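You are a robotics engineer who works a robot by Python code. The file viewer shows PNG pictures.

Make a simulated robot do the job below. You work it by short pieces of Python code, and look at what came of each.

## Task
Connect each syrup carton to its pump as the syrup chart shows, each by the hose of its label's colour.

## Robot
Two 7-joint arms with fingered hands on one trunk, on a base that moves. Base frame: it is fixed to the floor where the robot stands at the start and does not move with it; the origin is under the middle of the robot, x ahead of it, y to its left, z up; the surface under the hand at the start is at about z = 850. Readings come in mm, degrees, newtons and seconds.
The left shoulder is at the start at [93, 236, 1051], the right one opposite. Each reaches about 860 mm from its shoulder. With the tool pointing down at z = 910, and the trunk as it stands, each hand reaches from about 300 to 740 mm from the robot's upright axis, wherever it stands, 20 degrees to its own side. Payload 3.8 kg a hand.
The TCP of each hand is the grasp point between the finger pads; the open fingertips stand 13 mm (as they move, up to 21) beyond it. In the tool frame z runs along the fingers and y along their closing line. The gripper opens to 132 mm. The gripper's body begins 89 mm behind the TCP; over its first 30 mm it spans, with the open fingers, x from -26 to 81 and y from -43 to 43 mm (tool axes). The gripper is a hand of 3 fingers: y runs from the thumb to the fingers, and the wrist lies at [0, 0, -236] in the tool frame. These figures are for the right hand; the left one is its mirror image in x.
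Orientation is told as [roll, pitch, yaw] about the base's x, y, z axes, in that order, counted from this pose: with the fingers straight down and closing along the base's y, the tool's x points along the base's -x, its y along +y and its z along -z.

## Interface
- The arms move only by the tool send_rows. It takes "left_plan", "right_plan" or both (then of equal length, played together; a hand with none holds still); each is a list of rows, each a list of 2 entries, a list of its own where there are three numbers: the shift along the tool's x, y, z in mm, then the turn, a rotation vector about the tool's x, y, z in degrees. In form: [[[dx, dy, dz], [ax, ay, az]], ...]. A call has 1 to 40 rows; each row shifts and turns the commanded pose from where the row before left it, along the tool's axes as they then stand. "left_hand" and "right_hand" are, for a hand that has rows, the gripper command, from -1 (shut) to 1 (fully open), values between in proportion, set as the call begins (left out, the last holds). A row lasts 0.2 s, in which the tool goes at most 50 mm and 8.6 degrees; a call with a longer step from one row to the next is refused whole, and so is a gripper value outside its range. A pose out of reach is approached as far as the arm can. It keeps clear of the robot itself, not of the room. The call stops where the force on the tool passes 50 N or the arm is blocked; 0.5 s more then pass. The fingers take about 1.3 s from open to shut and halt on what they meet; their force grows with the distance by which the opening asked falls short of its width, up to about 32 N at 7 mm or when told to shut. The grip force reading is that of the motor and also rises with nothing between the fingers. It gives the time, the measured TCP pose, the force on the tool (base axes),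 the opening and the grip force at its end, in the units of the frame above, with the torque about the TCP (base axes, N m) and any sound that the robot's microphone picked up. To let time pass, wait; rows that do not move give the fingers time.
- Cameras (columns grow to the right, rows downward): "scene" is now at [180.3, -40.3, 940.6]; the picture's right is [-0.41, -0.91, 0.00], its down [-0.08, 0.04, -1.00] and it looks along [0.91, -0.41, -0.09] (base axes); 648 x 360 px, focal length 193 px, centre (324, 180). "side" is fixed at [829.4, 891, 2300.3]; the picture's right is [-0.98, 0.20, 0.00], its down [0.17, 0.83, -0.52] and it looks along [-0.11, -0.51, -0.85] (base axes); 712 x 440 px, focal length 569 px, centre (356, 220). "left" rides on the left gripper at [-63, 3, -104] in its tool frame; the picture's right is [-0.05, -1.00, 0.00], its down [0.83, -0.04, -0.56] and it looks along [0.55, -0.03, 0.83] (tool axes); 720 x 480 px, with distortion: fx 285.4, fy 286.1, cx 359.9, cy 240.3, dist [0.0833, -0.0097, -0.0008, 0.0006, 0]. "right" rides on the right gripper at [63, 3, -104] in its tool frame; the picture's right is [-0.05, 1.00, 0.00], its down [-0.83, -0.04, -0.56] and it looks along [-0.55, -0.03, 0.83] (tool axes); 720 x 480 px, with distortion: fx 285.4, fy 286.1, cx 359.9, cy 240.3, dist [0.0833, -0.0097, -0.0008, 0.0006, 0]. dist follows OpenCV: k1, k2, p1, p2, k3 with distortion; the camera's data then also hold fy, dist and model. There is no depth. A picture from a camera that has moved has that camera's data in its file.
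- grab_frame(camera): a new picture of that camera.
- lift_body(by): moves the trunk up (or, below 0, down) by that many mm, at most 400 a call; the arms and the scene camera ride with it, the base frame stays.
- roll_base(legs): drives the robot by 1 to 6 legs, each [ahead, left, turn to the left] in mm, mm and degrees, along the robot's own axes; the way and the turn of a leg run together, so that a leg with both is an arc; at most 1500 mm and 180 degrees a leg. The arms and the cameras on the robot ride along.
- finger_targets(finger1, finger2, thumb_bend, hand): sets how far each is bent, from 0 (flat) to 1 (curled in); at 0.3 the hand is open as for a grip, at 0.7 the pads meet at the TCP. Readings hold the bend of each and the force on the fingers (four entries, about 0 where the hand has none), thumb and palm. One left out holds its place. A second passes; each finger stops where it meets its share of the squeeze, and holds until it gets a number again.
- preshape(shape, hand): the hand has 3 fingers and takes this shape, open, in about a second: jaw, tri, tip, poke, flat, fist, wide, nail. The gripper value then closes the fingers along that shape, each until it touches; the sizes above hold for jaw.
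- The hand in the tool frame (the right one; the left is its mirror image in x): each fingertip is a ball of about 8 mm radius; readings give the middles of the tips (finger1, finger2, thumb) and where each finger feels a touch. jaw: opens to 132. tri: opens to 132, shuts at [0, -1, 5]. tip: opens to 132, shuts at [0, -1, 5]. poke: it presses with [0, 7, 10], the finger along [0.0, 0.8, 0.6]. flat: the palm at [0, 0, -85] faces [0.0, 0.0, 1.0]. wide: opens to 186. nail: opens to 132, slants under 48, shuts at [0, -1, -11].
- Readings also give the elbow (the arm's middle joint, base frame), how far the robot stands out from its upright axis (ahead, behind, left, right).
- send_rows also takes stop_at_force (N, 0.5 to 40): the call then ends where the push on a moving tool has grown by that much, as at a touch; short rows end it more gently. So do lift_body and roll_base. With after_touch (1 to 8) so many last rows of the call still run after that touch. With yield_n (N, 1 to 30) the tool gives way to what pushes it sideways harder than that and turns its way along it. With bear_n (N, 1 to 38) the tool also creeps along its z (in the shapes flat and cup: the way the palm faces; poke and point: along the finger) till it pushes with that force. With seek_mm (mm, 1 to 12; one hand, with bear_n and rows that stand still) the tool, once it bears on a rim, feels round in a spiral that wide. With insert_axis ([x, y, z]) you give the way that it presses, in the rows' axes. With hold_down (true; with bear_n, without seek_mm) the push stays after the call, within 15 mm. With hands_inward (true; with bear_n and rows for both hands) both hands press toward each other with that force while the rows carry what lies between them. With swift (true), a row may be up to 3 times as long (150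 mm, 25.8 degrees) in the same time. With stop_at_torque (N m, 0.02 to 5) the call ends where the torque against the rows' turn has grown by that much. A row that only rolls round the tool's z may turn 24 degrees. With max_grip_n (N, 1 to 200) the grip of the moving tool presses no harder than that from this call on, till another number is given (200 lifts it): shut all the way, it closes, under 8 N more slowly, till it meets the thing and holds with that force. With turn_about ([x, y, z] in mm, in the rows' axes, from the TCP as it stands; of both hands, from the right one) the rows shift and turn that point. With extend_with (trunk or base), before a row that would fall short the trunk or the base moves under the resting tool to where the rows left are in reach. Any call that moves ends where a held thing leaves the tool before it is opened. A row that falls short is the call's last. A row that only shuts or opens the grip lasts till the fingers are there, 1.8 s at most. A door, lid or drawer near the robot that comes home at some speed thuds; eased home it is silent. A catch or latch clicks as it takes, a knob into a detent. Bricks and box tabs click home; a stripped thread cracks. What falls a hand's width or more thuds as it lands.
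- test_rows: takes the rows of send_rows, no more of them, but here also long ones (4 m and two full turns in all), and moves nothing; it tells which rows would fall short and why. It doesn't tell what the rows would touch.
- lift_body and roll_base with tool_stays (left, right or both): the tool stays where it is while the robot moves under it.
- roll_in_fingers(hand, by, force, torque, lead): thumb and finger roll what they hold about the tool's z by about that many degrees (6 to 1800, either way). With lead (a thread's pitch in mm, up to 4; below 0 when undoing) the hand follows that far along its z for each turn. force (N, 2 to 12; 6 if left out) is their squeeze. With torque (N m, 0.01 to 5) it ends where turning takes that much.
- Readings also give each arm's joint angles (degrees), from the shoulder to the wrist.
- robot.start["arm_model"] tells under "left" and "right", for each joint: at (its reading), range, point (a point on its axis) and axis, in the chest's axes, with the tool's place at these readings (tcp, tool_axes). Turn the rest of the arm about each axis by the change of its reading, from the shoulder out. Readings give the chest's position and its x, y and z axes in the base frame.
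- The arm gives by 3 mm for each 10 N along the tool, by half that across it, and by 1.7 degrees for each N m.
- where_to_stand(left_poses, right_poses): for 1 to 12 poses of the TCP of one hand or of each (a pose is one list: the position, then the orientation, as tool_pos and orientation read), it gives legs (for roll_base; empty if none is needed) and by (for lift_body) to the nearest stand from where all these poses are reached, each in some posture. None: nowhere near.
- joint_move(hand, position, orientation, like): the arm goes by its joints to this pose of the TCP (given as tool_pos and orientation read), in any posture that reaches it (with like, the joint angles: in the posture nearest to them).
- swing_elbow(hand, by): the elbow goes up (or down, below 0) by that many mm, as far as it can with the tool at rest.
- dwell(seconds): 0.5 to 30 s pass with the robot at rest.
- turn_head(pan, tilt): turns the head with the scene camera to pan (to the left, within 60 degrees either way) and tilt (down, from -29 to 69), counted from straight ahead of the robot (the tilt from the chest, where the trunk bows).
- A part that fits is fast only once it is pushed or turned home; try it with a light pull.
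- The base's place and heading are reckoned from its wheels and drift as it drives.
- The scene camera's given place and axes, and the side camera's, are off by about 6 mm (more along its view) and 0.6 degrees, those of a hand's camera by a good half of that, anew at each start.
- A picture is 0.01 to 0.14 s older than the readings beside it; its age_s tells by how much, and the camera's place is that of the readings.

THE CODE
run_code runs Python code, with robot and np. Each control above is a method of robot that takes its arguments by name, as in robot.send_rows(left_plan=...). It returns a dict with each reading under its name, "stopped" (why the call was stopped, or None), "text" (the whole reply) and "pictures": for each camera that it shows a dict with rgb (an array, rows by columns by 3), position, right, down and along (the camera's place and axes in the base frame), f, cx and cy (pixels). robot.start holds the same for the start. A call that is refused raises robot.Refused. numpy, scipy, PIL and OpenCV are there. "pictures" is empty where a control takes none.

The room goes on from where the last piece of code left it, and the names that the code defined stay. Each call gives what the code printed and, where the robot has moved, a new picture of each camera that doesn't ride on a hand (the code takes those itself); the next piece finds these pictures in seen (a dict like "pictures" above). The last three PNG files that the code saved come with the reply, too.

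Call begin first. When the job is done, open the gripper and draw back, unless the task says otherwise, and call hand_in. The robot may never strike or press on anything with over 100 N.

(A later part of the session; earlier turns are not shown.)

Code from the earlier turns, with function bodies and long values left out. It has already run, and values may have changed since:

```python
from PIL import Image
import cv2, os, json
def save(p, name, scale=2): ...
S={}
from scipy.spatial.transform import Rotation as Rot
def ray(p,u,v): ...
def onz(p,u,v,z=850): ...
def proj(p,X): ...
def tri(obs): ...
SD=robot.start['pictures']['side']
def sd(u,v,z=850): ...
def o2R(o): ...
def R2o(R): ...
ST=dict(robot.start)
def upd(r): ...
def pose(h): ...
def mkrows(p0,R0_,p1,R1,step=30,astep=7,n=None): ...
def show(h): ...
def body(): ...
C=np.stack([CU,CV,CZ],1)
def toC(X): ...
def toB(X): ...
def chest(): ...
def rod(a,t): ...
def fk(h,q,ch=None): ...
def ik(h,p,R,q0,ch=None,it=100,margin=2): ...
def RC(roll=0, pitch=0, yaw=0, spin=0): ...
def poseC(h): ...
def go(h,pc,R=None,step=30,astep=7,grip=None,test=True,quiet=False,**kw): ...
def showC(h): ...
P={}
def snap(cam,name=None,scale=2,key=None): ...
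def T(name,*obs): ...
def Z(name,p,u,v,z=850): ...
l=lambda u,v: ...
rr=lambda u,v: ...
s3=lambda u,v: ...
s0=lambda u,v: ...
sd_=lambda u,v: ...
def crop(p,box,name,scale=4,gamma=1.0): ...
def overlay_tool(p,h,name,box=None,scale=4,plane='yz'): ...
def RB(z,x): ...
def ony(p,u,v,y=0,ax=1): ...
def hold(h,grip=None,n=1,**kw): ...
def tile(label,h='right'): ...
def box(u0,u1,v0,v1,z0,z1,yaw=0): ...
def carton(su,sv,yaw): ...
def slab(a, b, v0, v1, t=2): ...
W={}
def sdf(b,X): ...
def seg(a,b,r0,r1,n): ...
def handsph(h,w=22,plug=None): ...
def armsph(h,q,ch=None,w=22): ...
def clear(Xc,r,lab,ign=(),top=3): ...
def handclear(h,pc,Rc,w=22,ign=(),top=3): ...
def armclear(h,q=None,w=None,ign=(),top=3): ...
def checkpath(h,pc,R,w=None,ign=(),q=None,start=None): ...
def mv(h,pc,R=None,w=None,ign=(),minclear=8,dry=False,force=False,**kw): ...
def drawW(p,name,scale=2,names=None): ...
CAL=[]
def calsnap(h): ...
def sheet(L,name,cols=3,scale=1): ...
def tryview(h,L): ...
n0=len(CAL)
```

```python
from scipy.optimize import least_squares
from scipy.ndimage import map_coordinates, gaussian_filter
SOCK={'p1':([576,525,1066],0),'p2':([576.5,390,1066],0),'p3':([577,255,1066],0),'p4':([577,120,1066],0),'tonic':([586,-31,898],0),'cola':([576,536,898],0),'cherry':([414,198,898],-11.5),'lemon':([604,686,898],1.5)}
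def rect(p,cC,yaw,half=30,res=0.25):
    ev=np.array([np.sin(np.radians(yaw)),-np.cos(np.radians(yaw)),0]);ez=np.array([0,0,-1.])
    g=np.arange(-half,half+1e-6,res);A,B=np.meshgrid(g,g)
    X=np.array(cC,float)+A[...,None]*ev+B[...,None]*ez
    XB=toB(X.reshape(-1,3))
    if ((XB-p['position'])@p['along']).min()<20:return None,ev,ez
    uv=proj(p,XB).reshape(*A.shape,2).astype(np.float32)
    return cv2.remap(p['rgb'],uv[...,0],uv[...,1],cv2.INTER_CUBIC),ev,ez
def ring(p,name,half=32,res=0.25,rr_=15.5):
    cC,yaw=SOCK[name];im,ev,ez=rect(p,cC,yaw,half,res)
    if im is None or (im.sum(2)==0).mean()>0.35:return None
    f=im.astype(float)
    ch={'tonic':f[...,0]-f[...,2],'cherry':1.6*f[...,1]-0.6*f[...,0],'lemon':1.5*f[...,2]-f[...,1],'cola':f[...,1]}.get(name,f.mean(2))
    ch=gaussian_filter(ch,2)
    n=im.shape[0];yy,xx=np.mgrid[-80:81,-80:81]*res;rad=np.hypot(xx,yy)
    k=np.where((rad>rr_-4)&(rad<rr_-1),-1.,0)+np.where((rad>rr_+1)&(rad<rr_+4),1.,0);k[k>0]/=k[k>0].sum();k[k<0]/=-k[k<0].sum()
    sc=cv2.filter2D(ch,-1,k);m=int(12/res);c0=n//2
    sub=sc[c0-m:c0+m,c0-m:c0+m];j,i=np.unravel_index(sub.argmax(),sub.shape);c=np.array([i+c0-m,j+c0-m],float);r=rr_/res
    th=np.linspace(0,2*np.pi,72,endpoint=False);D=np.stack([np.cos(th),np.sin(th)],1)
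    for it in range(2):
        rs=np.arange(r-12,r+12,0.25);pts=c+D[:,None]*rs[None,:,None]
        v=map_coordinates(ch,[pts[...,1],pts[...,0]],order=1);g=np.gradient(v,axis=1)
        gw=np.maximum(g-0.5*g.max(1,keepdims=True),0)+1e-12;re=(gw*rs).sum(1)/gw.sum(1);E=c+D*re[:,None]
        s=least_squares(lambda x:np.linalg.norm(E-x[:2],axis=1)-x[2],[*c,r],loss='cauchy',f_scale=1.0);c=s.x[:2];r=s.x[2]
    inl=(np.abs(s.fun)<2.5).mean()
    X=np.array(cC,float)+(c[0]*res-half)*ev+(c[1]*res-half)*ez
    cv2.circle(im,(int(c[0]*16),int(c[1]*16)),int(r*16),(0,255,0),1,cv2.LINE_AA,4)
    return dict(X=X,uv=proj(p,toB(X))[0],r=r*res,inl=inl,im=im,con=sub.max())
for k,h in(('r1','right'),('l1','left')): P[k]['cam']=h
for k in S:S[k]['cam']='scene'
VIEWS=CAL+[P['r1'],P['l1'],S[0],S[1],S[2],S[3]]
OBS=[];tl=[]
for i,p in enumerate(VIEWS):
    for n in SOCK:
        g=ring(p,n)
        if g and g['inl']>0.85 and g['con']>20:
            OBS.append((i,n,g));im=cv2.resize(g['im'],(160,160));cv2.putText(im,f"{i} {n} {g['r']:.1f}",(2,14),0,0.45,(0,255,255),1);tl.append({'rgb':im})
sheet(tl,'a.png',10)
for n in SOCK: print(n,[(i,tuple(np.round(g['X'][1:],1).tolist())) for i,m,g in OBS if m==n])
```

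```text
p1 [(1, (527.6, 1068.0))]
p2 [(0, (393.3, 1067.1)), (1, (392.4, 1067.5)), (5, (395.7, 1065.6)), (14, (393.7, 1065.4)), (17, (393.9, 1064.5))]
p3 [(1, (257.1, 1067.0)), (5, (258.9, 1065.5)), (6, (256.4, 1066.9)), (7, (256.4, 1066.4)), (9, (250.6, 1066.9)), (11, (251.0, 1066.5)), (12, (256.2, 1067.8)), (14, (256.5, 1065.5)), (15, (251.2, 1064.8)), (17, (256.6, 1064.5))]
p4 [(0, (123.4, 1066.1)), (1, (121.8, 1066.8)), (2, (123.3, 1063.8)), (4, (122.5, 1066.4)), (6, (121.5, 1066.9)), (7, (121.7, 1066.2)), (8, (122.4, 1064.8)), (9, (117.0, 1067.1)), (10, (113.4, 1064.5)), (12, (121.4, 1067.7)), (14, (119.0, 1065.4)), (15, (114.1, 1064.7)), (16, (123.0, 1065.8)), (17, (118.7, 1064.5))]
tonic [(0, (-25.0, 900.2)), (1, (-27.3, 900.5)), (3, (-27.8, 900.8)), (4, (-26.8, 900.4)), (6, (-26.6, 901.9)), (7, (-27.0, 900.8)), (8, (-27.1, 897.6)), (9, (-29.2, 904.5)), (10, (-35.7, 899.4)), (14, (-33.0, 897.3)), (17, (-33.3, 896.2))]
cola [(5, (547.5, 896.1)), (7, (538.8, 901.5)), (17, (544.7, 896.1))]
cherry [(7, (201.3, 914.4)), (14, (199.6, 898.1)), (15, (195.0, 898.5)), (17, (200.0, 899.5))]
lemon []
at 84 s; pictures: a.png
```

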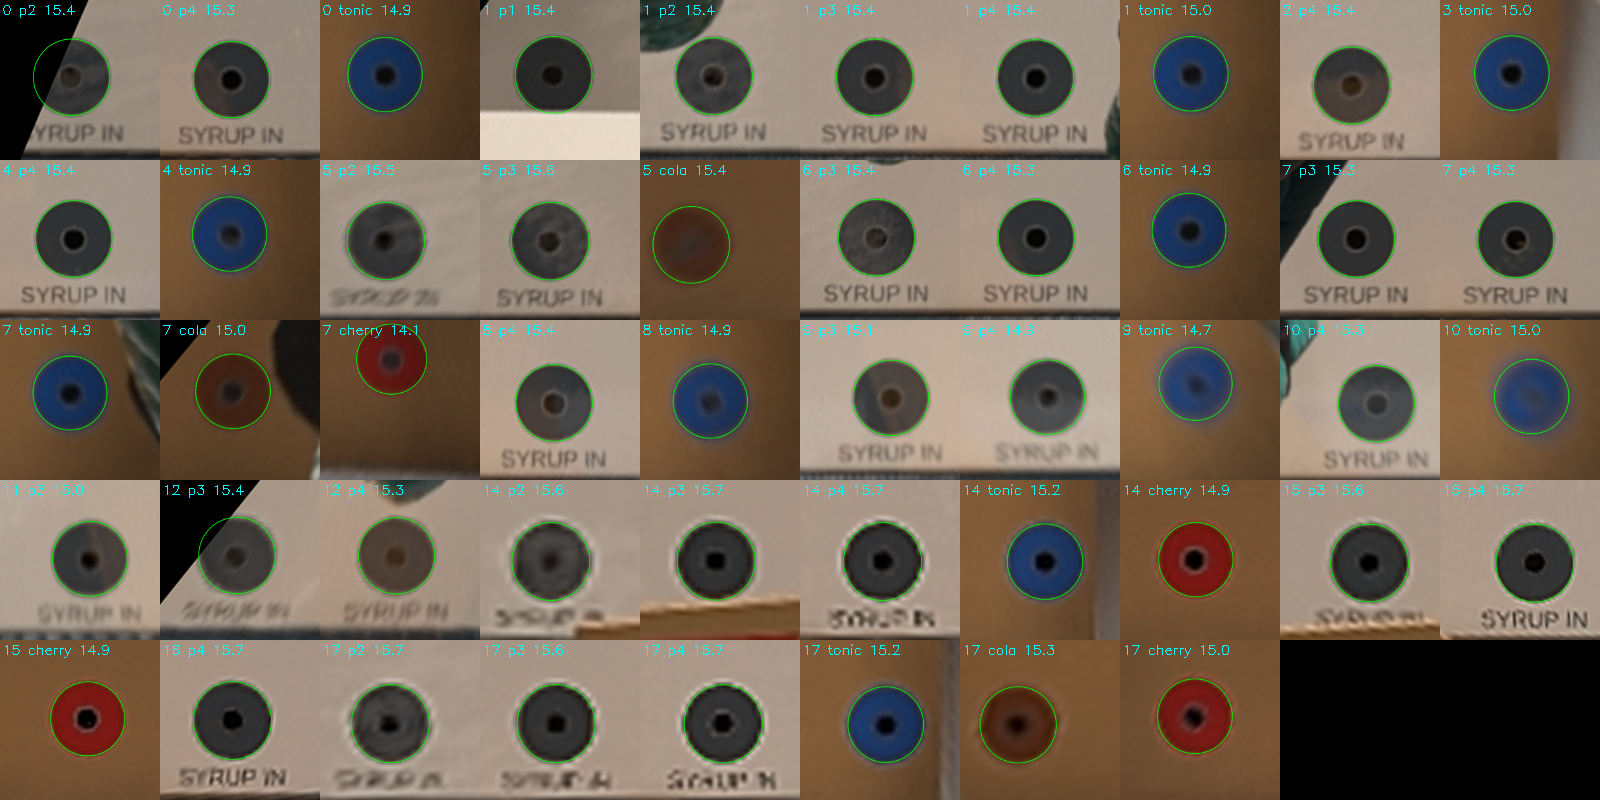

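```python
def corr(p,d):
    Rc=np.stack([p['right'],p['down'],p['along']],1);U,_,Vt=np.linalg.svd(Rc);Rc=U@Vt
    Rn=Rc@Rot.from_rotvec(d[3:],degrees=True).as_matrix()
    q=dict(p);q['position']=p['position']+Rc@d[:3];q['right'],q['down'],q['along']=Rn.T;return q
names=['p1','p2','p3','p4','tonic','cola','cherry'];cams=['right','left','scene']
def ba(VIEWS,OBS,names,x0s):
    nV=len(VIEWS)
    def f(x):
        X=x[:3*len(names)].reshape(-1,3);D=x[3*len(names):3*len(names)+18].reshape(3,6);E=x[3*len(names)+18:].reshape(nV,6)
        Vc=[corr(p,D[cams.index(p['cam'])]+E[i]) for i,p in enumerate(VIEWS)]
        r=[(proj(Vc[i],toB(X[names.index(n)]))[0]-g['uv'])/0.25 for i,n,g in OBS]
        r+=[(D/np.array([[2.5,2.5,3,.3,.3,.3]]*2+[[4,4,6,.5,.5,.5]])).ravel(),(E/[.5,.5,.5,.1,.1,.1]).ravel()]
        r+=[(X[0]-2*X[1]+X[2])/0.2,(X[1]-2*X[2]+X[3])/0.2,[(X[0,2]-X[3,2])/0.3],(X[4:,2]-X[4:,2].mean())/0.3]
        return np.concatenate(r)
    s=least_squares(f,np.r_[np.ravel(x0s),np.zeros(18+6*nV)],loss='soft_l1')
    cov=np.linalg.inv(s.jac.T@s.jac);sdv=np.sqrt(np.diag(cov))
    return s,sdv
s,sdv=ba(VIEWS,OBS,names,[SOCK[n][0] for n in names])
k=3*len(names)
for i,n in enumerate(names):print(n,s.x[3*i:3*i+3],sdv[3*i:3*i+3])
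with np.printoptions(precision=2):
    print(s.x[k:k+18].reshape(3,6));print(sdv[k:k+18].reshape(3,6));print(np.abs(s.fun[:2*len(OBS)]).max(),np.std(s.fun[:2*len(OBS)]));print(s.x[k+18:].reshape(-1,6))
```

```text
p1 [ 575.7  525.1 1064.7] [1.2 1.3 1. ]
p2 [ 576.   389.7 1064.7] [1.  1.  0.9]
p3 [ 576.4  254.4 1064.7] [0.8 0.9 0.9]
p4 [ 576.7  119.1 1064.6] [0.8 0.8 0.9]
tonic [585.7 -30.2 899.2] [1.1 1.  1.1]
cola [574.5 536.6 899.3] [1.4 1.6 1.2]
cherry [420.6 201.  899.3] [0.8 0.8 1.1]
[[-3.11 -2.22  0.12 -0.2  -0.02 -0.11]
 [-3.71  1.99 -2.68 -0.08  0.11 -0.05]
 [ 0.69 -1.48  6.28  0.07 -0.09 -0.02]]
[[0.79 0.9  0.76 0.13 0.1  0.08]
 [1.15 1.01 1.07 0.15 0.18 0.17]
 [0.97 1.35 0.74 0.14 0.13 0.08]]
0.4929105867479393 0.18580408160722203
[[-0.84  0.06 -0.62  0.   -0.05 -0.07]
 [ 0.06 -0.2   0.32  0.02  0.   -0.04]
 [-0.17  0.26  0.02 -0.06 -0.04  0.02]
 [ 0.29  0.21  0.02 -0.05  0.07  0.03]
 [-0.22 -0.08  0.18  0.    0.02  0.04]
 [ 0.02 -0.39  0.17  0.06 -0.02  0.02]
 [ 0.12  0.47 -0.55 -0.03 -0.02  0.05]
 [ 0.2  -0.25  0.02  0.07  0.03 -0.02]
 [ 0.05  0.01  0.12 -0.05  0.01 -0.01]
 [ 0.17  0.23  0.06 -0.04  0.03  0.01]
 [-0.19  0.11 -0.13 -0.01 -0.01 -0.01]
 [-0.07 -0.29  0.01  0.05 -0.01 -0.  ]
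 [ 0.03 -0.09 -0.01  0.02  0.   -0.02]
 [ 0.    0.    0.   -0.   -0.   -0.  ]
 [ 0.04  0.04 -0.02 -0.01  0.01  0.02]
 [-0.06 -0.01  0.09 -0.   -0.01  0.  ]
 [-0.03 -0.03 -0.04  0.01 -0.01  0.  ]
 [ 0.06 -0.03  0.    0.01  0.01 -0.02]]
at 84 s; pictures: none, as the robot has not moved
```

```python
CORR={c:s.x[k+6*i:k+6*i+6].copy() for i,c in enumerate(cams)};CORR['side']=np.zeros(6)
for i,n in enumerate(names): SOCK[n]=(s.x[3*i:3*i+3].copy(),SOCK[n][1])
for n in('p1','p2','p3','p4'):SOCK[n]=(SOCK[n][0],0.14)
def snap(cam,name=None,scale=2,key=None):
    p=corr(robot.grab_frame(camera=cam)['pictures'][cam],CORR[cam]);p['cam']=cam
    if key is not None:P[key]=p
    if name: save(p,name,scale)
    return p
def plugR(h,yaw,alpha=12,roll=0,cam='behind',elev=0):
    # base-frame tool orientation for a plug whose tip points along yaw (counter frame);
    # alpha leans the wrist back from the tip; roll>0 leans the wrist to the plug's right
    a=np.array([np.cos(np.radians(yaw)),np.sin(np.radians(yaw)),0]);lft=np.cross([0,0,1],a)
    dn=-np.cos(np.radians(roll))*np.array([0,0,1.])+np.sin(np.radians(roll))*lft
    z=np.cos(np.radians(alpha))*dn+np.sin(np.radians(alpha))*a
    sg=-1 if (h=='right')==(cam=='behind') else 1
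    return C@RB(z,sg*a)
p=corr(CAL[7],CORR['right'])
print(toC(onz(p,380/0.8,(448-384)/0.8,861)),toC(onz(p,408/0.8,(445-384)/0.8,861)))
print(toC(onz(p,283/0.8,(484-384)/0.8)),toC(onz(p,370/0.8,(499-384)/0.8)),toC(onz(p,282/0.8,(560-384)/0.8,1005)),toC(onz(p,412/0.8,(572-384)/0.8,1005)),toC(onz(p,261/0.8,(661-384)/0.8,1005)))
W['cherry']=carton(420.6,201,-11.5)
mv('left',[420,520,1250],RC(0,-50,0))
mv('right',[380,100,1130],plugR('right',60,12,0),dry=True)
```

```text
[372.6 253.2 861. ] [371.9 282.8 861. ]
[410.1 142.7 850. ] [436.6 259.5 850. ] [ 407.1  142.5 1005. ] [ 426.4  251.8 1005. ] [ 581.7  104.2 1005. ]
  check [(48.6, 'board', 'finger', np.float64(0.06)), (69.4, 'pump2', 'finger', np.float64(0.06)), (76.5, 'dome2', 'finger', np.float64(0.06))] 0.0 
left C [ 418.6  522.5 1249.1] ori [ -0.  -50.3  -0.1] F [ 0.8 -1.2  1. ] w 132.0 gf 0.1 q [ 58.9  89.7 -15.3  98.  -89.1  72.8 -77.6] elbC [  -8.   555.6 1237.3]
  check [(122.4, 'pump4', 'thumb', np.float64(1.0)), (131.2, 'cherry', 'thumb', np.float64(1.0)), (137.0, 'dome4', 'thumb', np.float64(1.0))] 0.0 
  q [121.8  49.2 -82.6 106.7 112.2 -76.3 -52.4]
at 86 s; pictures: scene, side
```

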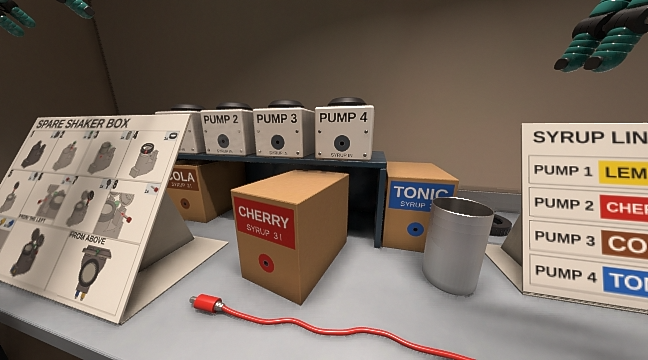

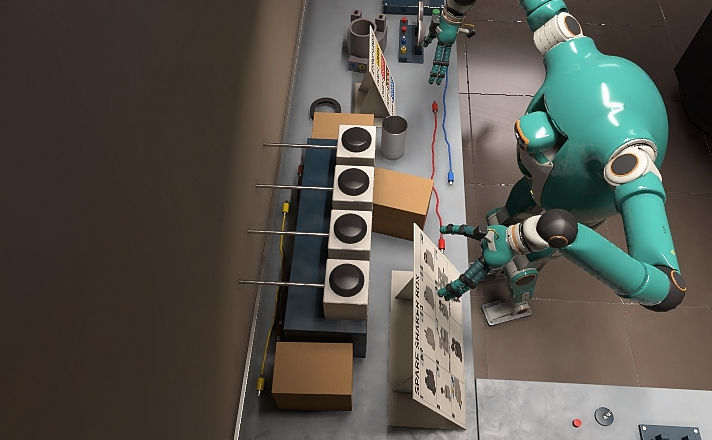

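```python
def gv(w): return w/66-1
mv('right',[370,130,1110],plugR('right',70,12,-5),grip=gv(45),w=60)
Rp=plugR('right',90,12,-8)
mv('right',[360,235,1020],Rp)
mv('right',[364,240,930],Rp)
robot.dwell(seconds=0.5)
snap('right','r.png',2,'a');
```

```text
check [(98.7, 'cherry', 'thumb', np.float64(1.0)), (143.9, 'pump4', 'thumb', np.float64(0.9)), (147.6, 'cup', 'thumb', np.float64(0.55))] 0.0 
right C [ 369.1  131.4 1110.5] ori [ -5.  -12.2  71.1] F [0.  0.3 0.8] w 45.1 gf 0.0 q [123.   42.9 -84.5 105.9 108.2 -74.2 -57.7] elbC [ 363.  -204.4 1369.8]
  check [(30.8, 'cherry', 'thumb', np.float64(1.0)), (108.4, 'board', 'thumb', np.float64(1.0)), (148.1, 'pump4', 'thumb', np.float64(0.22))] 0.0 
right C [ 359.5  235.1 1019.2] ori [ -8.2 -11.7  91.9] F [ 0.3 -1.2 -0.5] w 45.1 gf 0.1 q [115.6  22.9 -87.3  91.1  98.2 -67.6 -74.1] elbC [ 366.7 -102.3 1304.7]
  check [(-1.7, 'cherry', 'thumb', np.float64(1.0)), (59.9, 'counter', 'finger', np.float64(1.0)), (92.0, 'board', 'finger', np.float64(1.0))] 0.0 
Traceback (most recent call last):
  File "code23", line 6, in <module>
    mv('right',[364,240,930],Rp)
    ~~^^^^^^^^^^^^^^^^^^^^^^^^^^
  File "code17", line 82, in mv
    if (not ok or c[0][0]<minclear) and not force: raise RuntimeError('move refused by my check')
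                                                   ^^^^^^^^^^^^^^^^^^^^^^^^^^^^^^^^^^^^^^^^^^^^^^
RuntimeError: move refused by my check
at 90 s; pictures: scene, side
```

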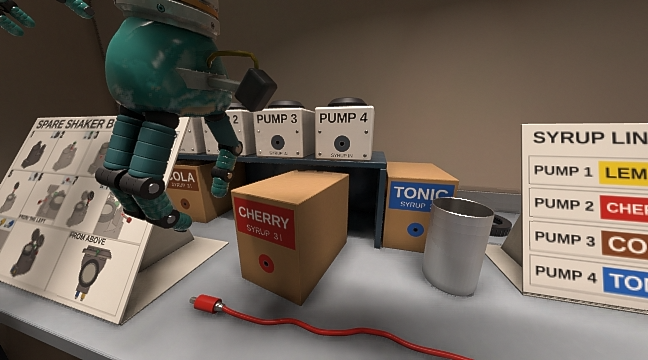

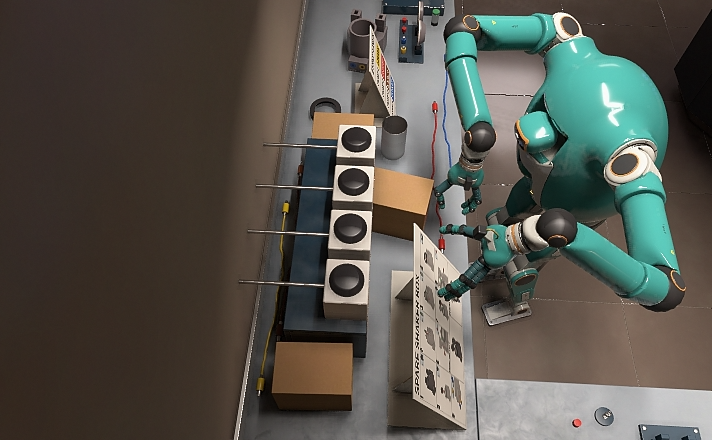

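```python
Rp=plugR('right',90,12,-14)
mv('right',[345,245,920],Rp)
robot.dwell(seconds=0.5)
snap('right','r.png',2,'a');snap('scene',None,key='as');
def topview(p,cC,half=50,res=0.125,z=861,grid=10):
    g=np.arange(-half,half+1e-6,res);A,B=np.meshgrid(g,g)
    X=np.stack([cC[0]-B,cC[1]-A,np.full_like(A,z)],-1)
    uv=proj(p,toB(X.reshape(-1,3))).reshape(*A.shape,2).astype(np.float32)
    im=cv2.remap(p['rgb'],uv[...,0],uv[...,1],cv2.INTER_CUBIC)
    for u in range(int(np.ceil((cC[0]-half)/grid))*grid,int(cC[0]+half)+1,grid):
        y=int(round((cC[0]-u+half)/res));cv2.putText(im,str(u),(2,y-2),0,0.45,(0,255,0),1)
        for v in range(int(np.ceil((cC[1]-half)/grid))*grid,int(cC[1]+half)+1,grid):
            x=int(round((cC[1]-v+half)/res));cv2.drawMarker(im,(x,y),(0,255,0),0,7,1);cv2.putText(im,str(v),(x-14,14),0,0.45,(0,255,0),1)
    return im
Image.fromarray(np.hstack([topview(P['a'],[372,265]),topview(corr(CAL[7],CORR['right']),[372,265])])).save('a.png')
```

```text
check [(16.0, 'cherry', 'thumb', np.float64(0.67)), (46.9, 'counter', 'finger', np.float64(1.0)), (89.6, 'board', 'finger', np.float64(1.0))] 0.0 
right C [346.6 244.7 921.1] ori [-14.4 -11.8  93. ] F [-0.4  0.5 -1.5] w 45.1 gf 0.0 q [112.2  15.  -97.4  93.8  82.9 -59.4 -60.4] elbC [ 361.5  -68.8 1267.1]
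at 92 s; pictures: scene, side, r.png, a.png
```

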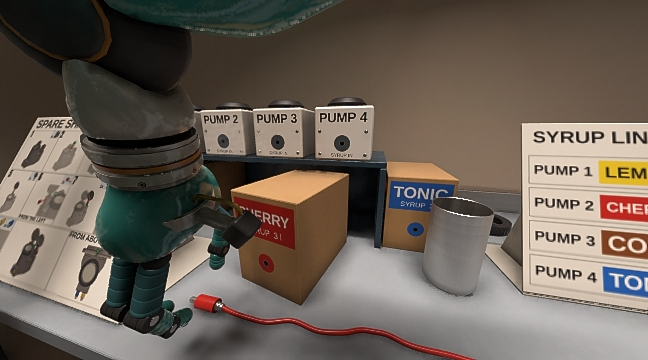

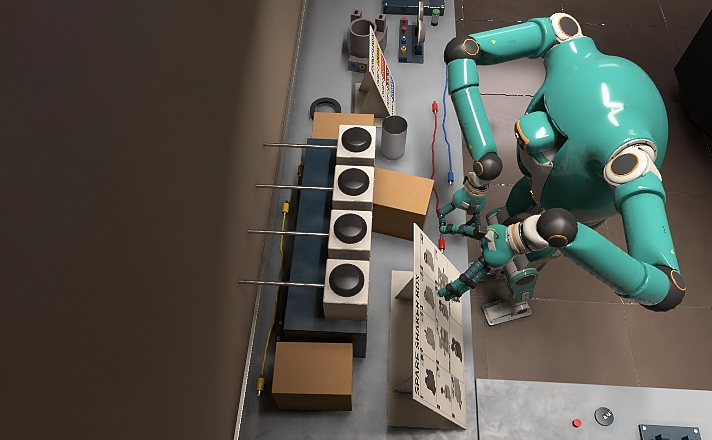

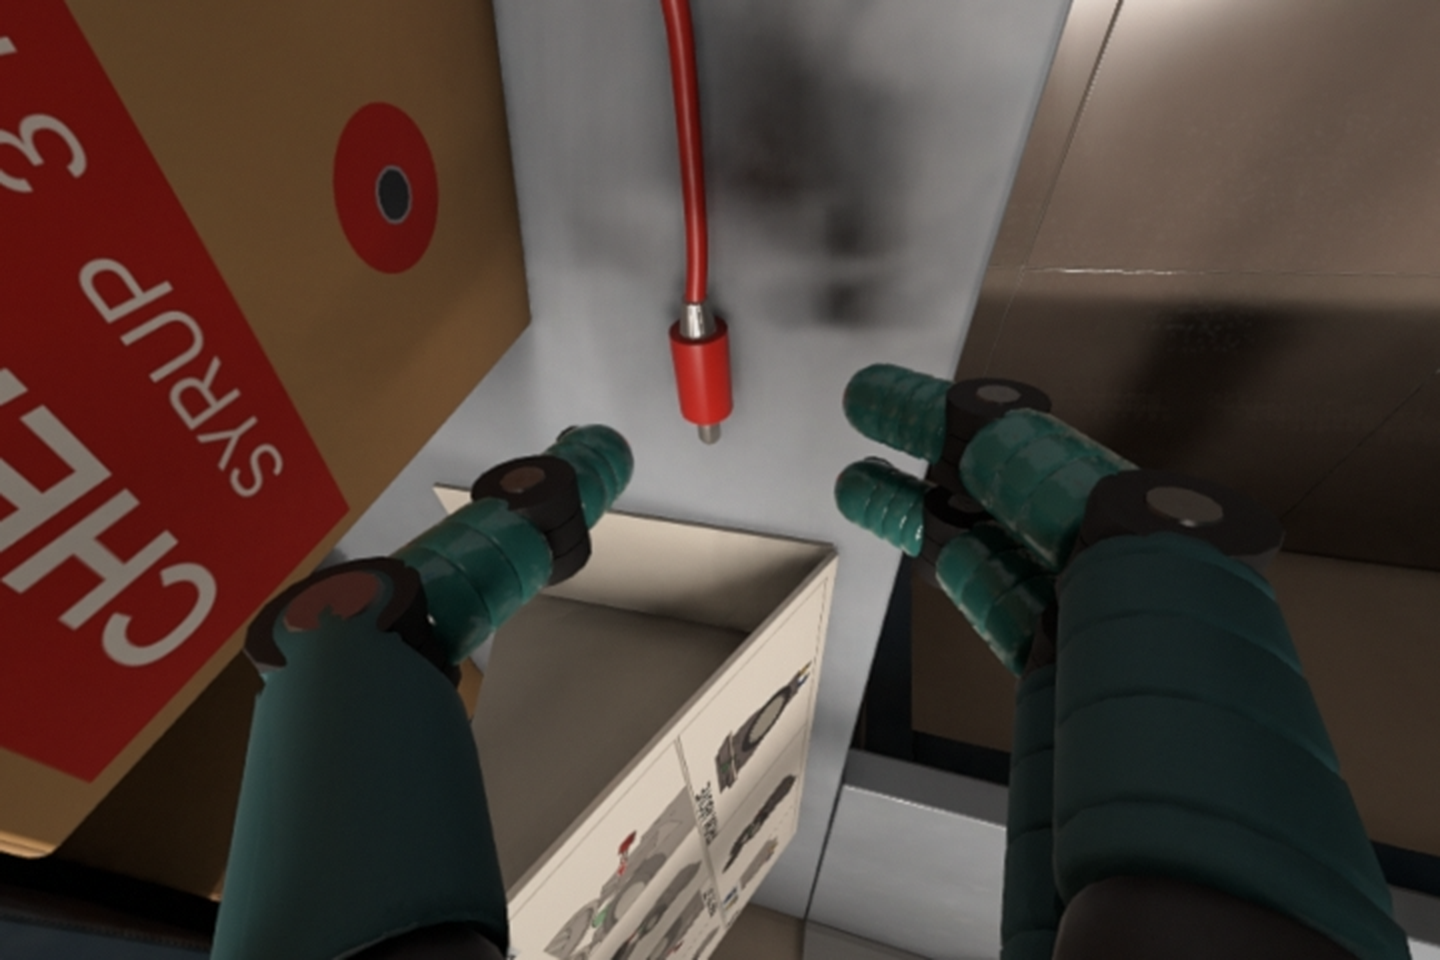

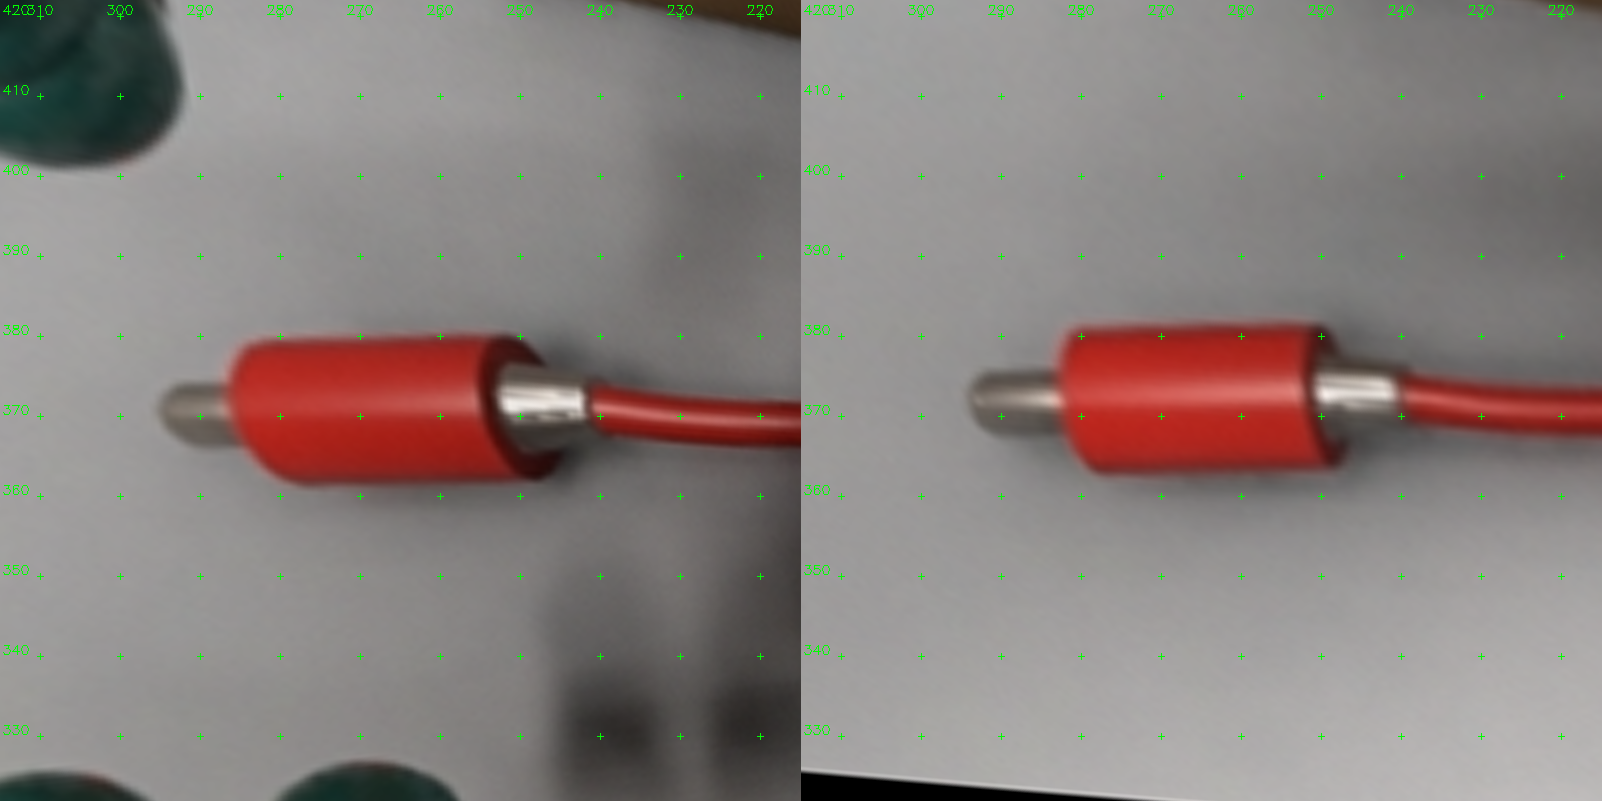

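```python
def settle(h,pc,R=None,tol=0.7,n=3):
    for i in range(n):
        p,R0_=pose(h)
        if R is None:R=R0_
        if np.linalg.norm(toB(pc)-p)<tol and np.degrees(Rot.from_matrix(R0_.T@R).magnitude())<0.4:break
        go(h,pc,R,test=False,quiet=True)
def rel(h,dC,step=10,**kw):
    p,R=poseC(h);return go(h,p+np.array(dC,float),None,step=step,test=False,**kw)
Rp=plugR('right',91.5,9,-7)
zc=toC(Rp[:,2]);tgt=np.array([370,259,861])-4.5*zc
print(handclear('right',tgt,C.T@Rp,28))
hold('right',gv(28),2)
mv('right',tgt+[-6,0,30],Rp,minclear=2)
print(ST['right_fingertips'])
snap('right','r.png',2,'a');
```

```text
[(-2.5, 'counter', 'finger'), (1.9, 'cherry', 'thumb'), (70.5, 'board', 'finger')]
  check [(7.9, 'cherry', 'thumb', np.float64(1.0)), (27.5, 'counter', 'finger', np.float64(1.0)), (72.2, 'board', 'finger', np.float64(1.0))] 0.1 
right C [363.1 256.2 894.6] ori [-6.9 -8.7 92.6] F [ 0.4  0.8 -1. ] w 28.2 gf 0.1 q [106.4  11.4 -95.4  79.7  92.4 -61.2 -76.7] elbC [ 363.2  -56.9 1232.1]
[[12.1, 21.8, 4.4], [-12.8, 21.1, 4.6], [0.3, -22.9, 4.0]]
at 94 s; pictures: scene, side, r.png
```

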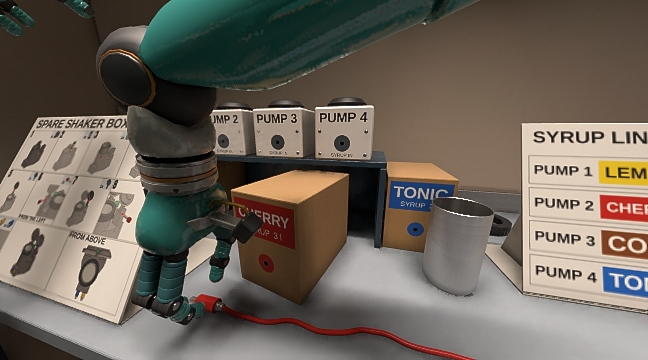

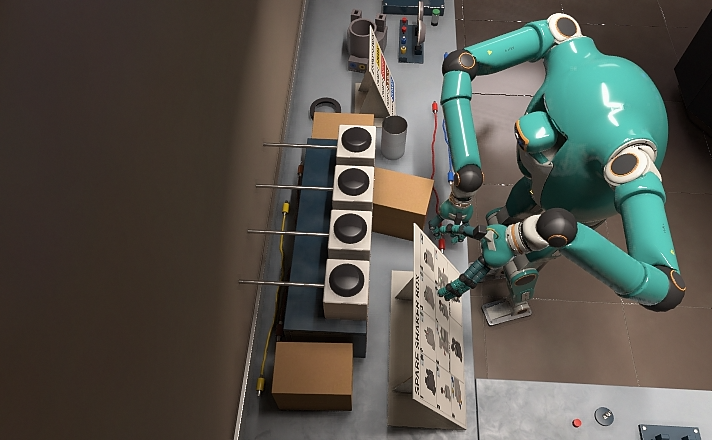

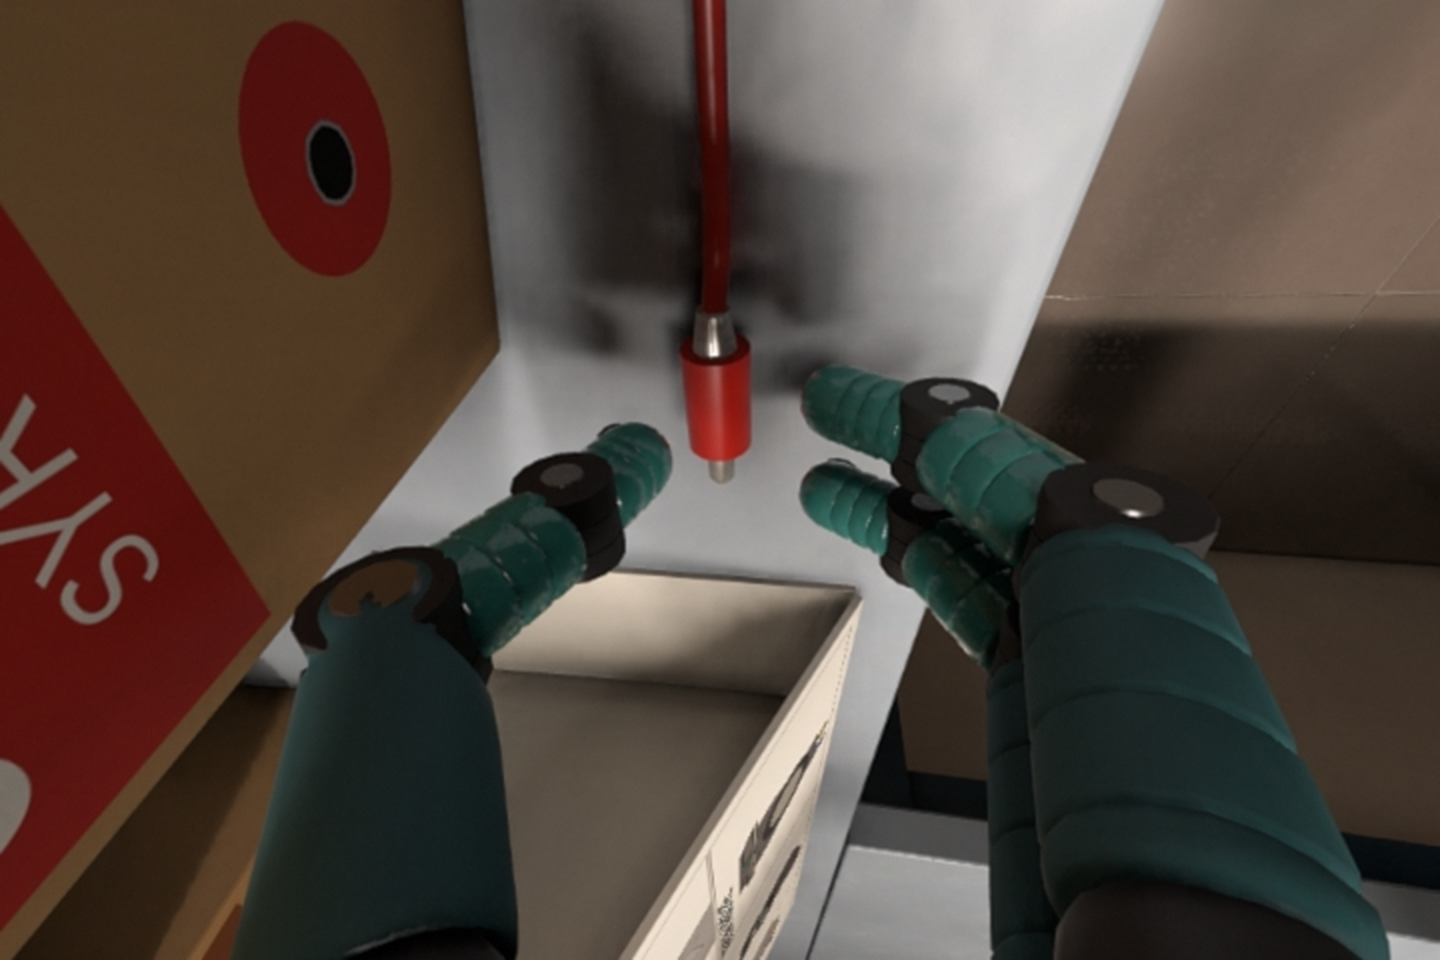

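```python
def perp(a):
    e=np.cross(a,[0,0,1.]) if abs(a[2])<0.9 else np.cross(a,[1.,0,0]);e/=np.linalg.norm(e);return e,np.cross(a,e)
TH_=np.linspace(0,2*np.pi,48,endpoint=False)
def circ(F,a,s,r):
    e1,e2=perp(a);return F+a*s+r*(np.cos(TH_)[:,None]*e1+np.sin(TH_)[:,None]*e2)
PL=dict(L=30.,r=9.,tip=14.)
def hull(uv):
    return uv[cv2.convexHull(uv.astype(np.float32),returnPoints=False)[:,0]]
def drawplug(p,F,a,scale=6,half=45,extra=None):
    # F,a in base frame; returns a crop
    c=proj(p,F-a*8)[0];d=np.linalg.norm(F-p['position']);hp=max(12,half*p['f']/d);sc=280/hp
    M=np.array([[sc,0,280-sc*c[0]],[0,sc,280-sc*c[1]]]);im=cv2.warpAffine(p['rgb'],M,(560,560),flags=cv2.INTER_CUBIC)
    def pl(uv,col,closed=True): cv2.polylines(im,[((uv*sc+M[:,2])*16).astype(np.int32)],closed,col,1,cv2.LINE_AA,4)
    pl(hull(proj(p,np.r_[circ(F,a,0,PL['r']),circ(F,a,-PL['L'],PL['r'])])),(0,255,0))
    pl(proj(p,circ(F,a,-PL['L'],PL['r'])),(0,160,0))
    pl(hull(proj(p,np.r_[circ(F,a,0,4),circ(F,a,PL['tip']-3,4),circ(F,a,PL['tip']-1,3),circ(F,a,PL['tip'],1)])),(0,255,255))
    if extra is not None:
        for e in extra: pl(proj(p,e),(255,0,255))
    return im
def colmask(rgb,col):
    f=rgb.astype(float);r,g,b=f[...,0],f[...,1],f[...,2];s=f.sum(2)+25
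    return {'red':(r-np.maximum(g,b))/s,'blue':(b-r-1.0*np.maximum(0,g-0.75*b)*2)/s,'yellow':(np.minimum(r,g)-b-np.abs(r-g))/s,'brown':(r-b)/s}[col]
def fitplug(views,F0,a0,col,sF=(4,4,4),sa=6,onTable=False,free_size=False,iters=5):
    # views: list of (pic, Rmap, tmap): plug pose in base = Rmap@F+tmap
    e1,e2=perp(a0);x=np.zeros(7)
    def unpack(x):
        a=a0+np.radians(x[3])*e1+np.radians(x[4])*e2;return F0+x[:3],a/np.linalg.norm(a),PL['L']+x[5],PL['r']+x[6]
    Ms=[gaussian_filter(colmask(p['rgb'],col),0.5) for p,_,_ in views]
    for it in range(iters):
        F,a,L,r=unpack(x);cons=[];rng=[7,4,2.5,2,2,2,2][it]
        for (p,Rm,tm),M in zip(views,Ms):
            Fb,ab=Rm@F+tm,Rm@a;cam=p['position']-Fb;cp=cam-ab*(cam@ab);D=np.linalg.norm(cp);n1=cp/D;n2=np.cross(ab,n1);ph=np.arccos(r/D)
            prm=[(s_,sg*ph,0) for s_ in np.linspace(0.08,0.92,14) for sg in(-1,1)]
            for s_ in(0,1):
                vis=(cam@ab>0) if s_==0 else (cam@ab<-L)
                ths=np.linspace(ph+0.1,2*np.pi-ph-0.1,14) if vis else np.linspace(-ph+0.1,ph-0.1,14)
                prm+=[(s_,t,1) for t in ths]
            prm=np.array(prm)
            def pts(F,a,L,r,prm=prm,Rm=Rm,tm=tm,n1=n1,dt=0,ds=0):
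                ab=Rm@a;m1=n1-ab*(n1@ab);m1/=np.linalg.norm(m1);m2=np.cross(ab,m1);t=prm[:,1]+dt*prm[:,2]
                return Rm@F+tm-ab*(L*(prm[:,0]+ds*(1-prm[:,2])))[:,None]+r*(np.cos(t)[:,None]*m1+np.sin(t)[:,None]*m2)
            uv=proj(p,pts(F,a,L,r));tg=proj(p,pts(F,a,L,r,dt=0.01,ds=0.01))-uv;nn=np.stack([tg[:,1],-tg[:,0]],1);nn/=np.linalg.norm(nn,axis=1)[:,None]
            c=proj(p,Fb-ab*L/2)[0];nn*=np.sign(((uv-c)*nn).sum(1))[:,None]
            k=p['f']/np.linalg.norm(cam);rs=np.arange(-max(rng*k,2.5),max(rng*k,2.5),0.2);S_=uv[:,None]+nn[:,None]*rs[None,:,None]
            v=map_coordinates(M,[S_[...,1],S_[...,0]],order=1,mode='nearest');g=-np.gradient(v,axis=1)
            gw=np.maximum(g-0.6*g.max(1,keepdims=True),0)+1e-12;off=(gw*rs).sum(1)/gw.sum(1);sp=np.sqrt((gw*(rs-off[:,None])**2).sum(1)/gw.sum(1))
            inside=np.median(map_coordinates(M,(c[:,None]*0.4+0.6*uv.T)[::-1],order=1,mode='nearest'))
            ok=(g.max(1)>0.3*np.percentile(g.max(1),75))&(sp<1.0)&(v.max(1)>0.5*inside)
            E=uv+nn*off[:,None];occ=map_coordinates(p['rgb'][...,1].astype(float)-1.25*p['rgb'][...,0],(E+nn*2.5).T[::-1],order=1,mode='nearest')>3
            if col=='blue':
                o3=[map_coordinates(p['rgb'][...,i].astype(float),(E+nn*2.5).T[::-1],order=1,mode='nearest') for i in range(3)];occ=occ&(o3[1]>0.85*o3[2])
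            cons.append((p,pts,E,nn,ok&~occ))
        def f(x):
            F,a,L,r=unpack(x)
            res=[(((proj(p,pts(F,a,L,r))-E)*nn).sum(1)*ok)/0.6 for p,pts,E,nn,ok in cons]
            pr=[x[:3]/sF,x[3:5]/sa,x[5:]/(1.0 if free_size else 0.05)]
            if onTable: pr.append([(F[2]-TZ-9)/0.15,a[2]/0.003])
            return np.concatenate(res+pr)
        s=least_squares(f,x,loss='soft_l1');x=s.x
    F,a,L,r=unpack(x);sd=np.sqrt(np.diag(np.linalg.inv(s.jac.T@s.jac)))
    print('fit n',[int(c[4].sum()) for c in cons],'rms',round(float(np.sqrt(np.mean(s.fun[:56*len(views)]**2))*0.6),2),'sd',sd[:5],'L,r',round(L,2),round(r,2))
    return F,a
TZ=850.
I3=np.eye(3);Z3=np.zeros(3)
def yawv(y): return np.array([np.cos(np.radians(y)),np.sin(np.radians(y)),0])
def yawof(a): return np.degrees(np.arctan2(a[1],a[0]))
vs=[P['a'],P['as'],corr(CAL[7],CORR['right']),corr(S[0],CORR['scene'])]
F,a=fitplug([(p,I3,Z3) for p in vs],toB([371.7,281,859]),toB(yawv(91.5)),'red',free_size=True)
print(toC(F),toC(a)*100,yawof(toC(a)))
Image.fromarray(np.hstack([drawplug(p,F,a) for p in (vs[0],vs[2],vs[3])])).save('a.png')
```

```text
fit n [50, 48, 48, 48] rms 0.74 sd [0.2 0.2 0.2 0.5 0.8] L,r 29.57 8.25
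[370.9 279.2 859.5] [-2.4 99.9  2.1] 91.37687457877685
at 94 s; pictures: a.png
```

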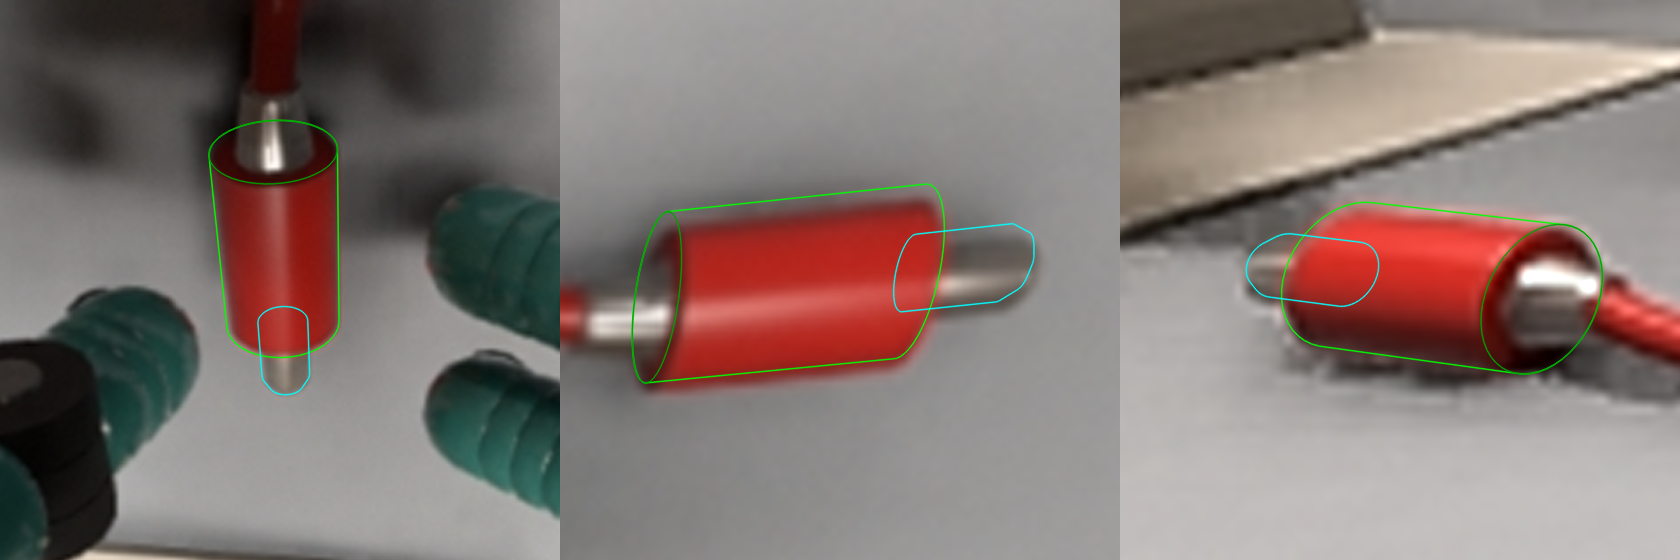

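```python
tgt=np.array([370.3,257.5,861])-4.5*zc
go('right',tgt+[0,0,10],Rp,test=False,step=8,stop_at_force=6)
settle('right',tgt+[0,0,10],Rp);showC('right')
r=rel('right',[0,0,-16],step=1.5,stop_at_force=3)
print(r['text'])
```

```text
right C [369.6 259.7 875.8] ori [-7.5 -8.9 92.6] F [0.5 0.  0.4] w 28.2 gf 0.0 q [104.5  10.1 -96.6  77.6  90.6 -59.9 -77.1] elbC [ 363.6  -52.8 1216.8]
right C [370.4 256.9 875.5] ori [-7.2 -9.4 92.5] F [-0.8 -0.4 -0.5] w 28.2 gf 0.1 q [104.2  11.1 -96.6  78.8  90.  -59.3 -76.7] elbC [ 365.6  -61.1 1217.7]
STOPPED: stopped in row 7 (right hand): the force on the tool changed by as much as was asked; the commanded pose now lies on the row's line, as far along as the tool got
right C [369.5 257.8 871.2] ori [-7.2 -9.4 92.5] F [-1.3  0.1  1.3] w 28.1 gf 0.0 q [103.6  10.8 -96.8  78.7  89.5 -59.1 -76.4] elbC [ 366.6  -60.7 1212.3]
time_s: 99.2
left_tool_pos: [539.3, 396.6, 1249.0]
left_orientation: [0.0, -50.3, -15.1]
left_wrist_force: [0.6, 0.8, -0.4]
left_moment: [0.01, -0.02, 0.02]
left_grip_width: 132.0
left_finger_force: 0.1
left_shape: jaw
left_bend: [0.3, 0.3, 0.3]
left_finger forces: [0.0, 0.0, 0.0, 0.0, 0.0, 0.0]
left_fingertips: [[-11.9, 74.0, 4.6], [11.6, 73.8, 4.8], [-0.5, -75.2, 3.6]]
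left_joint angles: [59.2, 89.6, -15.4, 98.1, -89.3, 73.1, -77.5]
left_elbow: [136.1, 538.7, 1237.3]
right_tool_pos: [423.6, 153.4, 871.2]
right_orientation: [-7.2, -9.4, 77.5]
right_wrist_force: [-1.2, 0.4, 1.3]
right_moment: [0.01, 0.02, 0.01]
right_grip_width: 28.1
right_finger_force: 0.0
right_shape: jaw
right_bend: [0.62, 0.62, 0.61]
right_finger forces: [1.5, 0.1, 0.0, 0.0, 0.0, 0.0]
right_fingertips: [[12.2, 20.8, 4.7], [-12.8, 21.1, 4.6], [0.3, -22.9, 4.0]]
right_touch: [[16.1, 21.7, 13.1], -, -]
right_joint angles: [103.6, 10.8, -96.8, 78.7, 89.5, -59.1, -76.4]
right_elbow: [338.4, -153.5, 1212.3]
right joints allow a turn about the tool's z of: [250.0, -90.0]
trunk travel left (down, up): [-481.0, 0.0]
robot x, y, heading: [-0.4, 0.4, -0.0]
stands out: [581.0, 280.0, 606.0, 312.0]
chest position: [-17.7, -0.4, 1182.5]
chest axes: [[0.9924, 0.0, -0.1228], [0.0, 1.0, 0.0], [0.1228, 0.0, 0.9924]]
head pan, tilt: [-0.1, 14.9]
stopped in row 7 (right hand): the force on the tool changed by as much as was asked; the commanded pose now lies on the row's line, as far along as the tool got
at 99 s; pictures: scene, side
```

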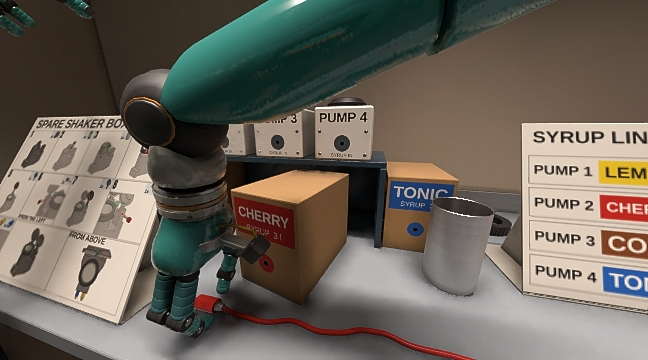

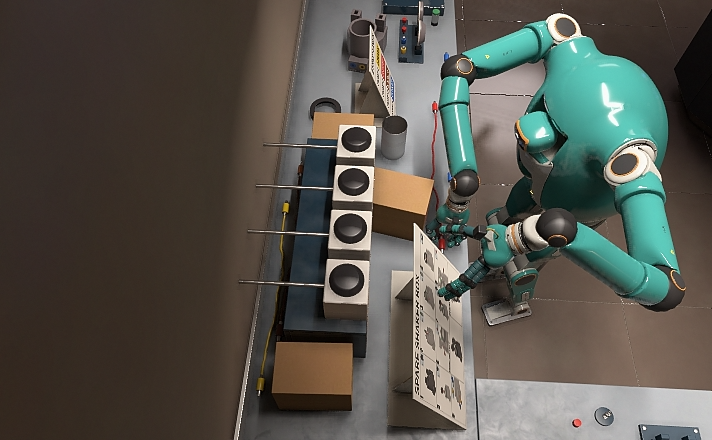

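```python
def fing(h): print('  tips',ST[h+'_fingertips'],'ff',ST[h+'_finger forces'],'touch',ST.get(h+'_touch'),'w',ST[h+'_grip_width'],'gf',ST[h+'_finger_force'],'M',ST[h+'_moment'])
hold('right',-1,3,max_grip_n=8);fing('right');showC('right')
snap('right',None,key='g1')
rel('right',[-25,0,3],step=6);fing('right')
snap('right',None,key='g2')
sheet([P['g1'],P['g2']],'a.png',2,1.2)
```

```text
tips [[12.1, 13.0, 5.1], [-12.0, 13.8, 5.4], [0.7, -15.0, 4.2]] ff [2.0, 1.9, 0.0, 0.0, 3.7, 0.0] touch [[7.3, 10.0, 6.8], [-10.5, 8.3, 8.2], [0.2, -7.9, 8.1]] w 11.0 gf 4.5 M [-0.03, 0.01, 0.01]
right C [369.7 257.8 871.1] ori [-7.2 -9.4 92.5] F [0.4 0.3 0.2] w 11.0 gf 4.5 q [103.6  10.8 -96.9  78.7  89.4 -59.  -76.4] elbC [ 364.   -59.5 1214.1]
right C [346.3 257.4 871. ] ori [-7.4 -9.3 92.6] F [-1.   0.8  0. ] w 10.0 gf 4.9 q [104.6  10.1 -96.7  82.1  87.9 -59.4 -71.7] elbC [ 364.1  -54.5 1215.4]
  tips [[12.1, 13.0, 5.1], [-12.0, 13.8, 5.4], [-0.2, -12.9, 3.9]] ff [2.0, 1.9, 0.1, 0.2, 3.7, 0.1] touch [[8.9, 7.8, 7.1], [-10.4, 8.0, 9.1], [-0.1, -7.1, 7.5]] w 10.0 gf 4.9 M [0.02, 0.01, -0.02]
at 102 s; pictures: scene, side, a.png
```

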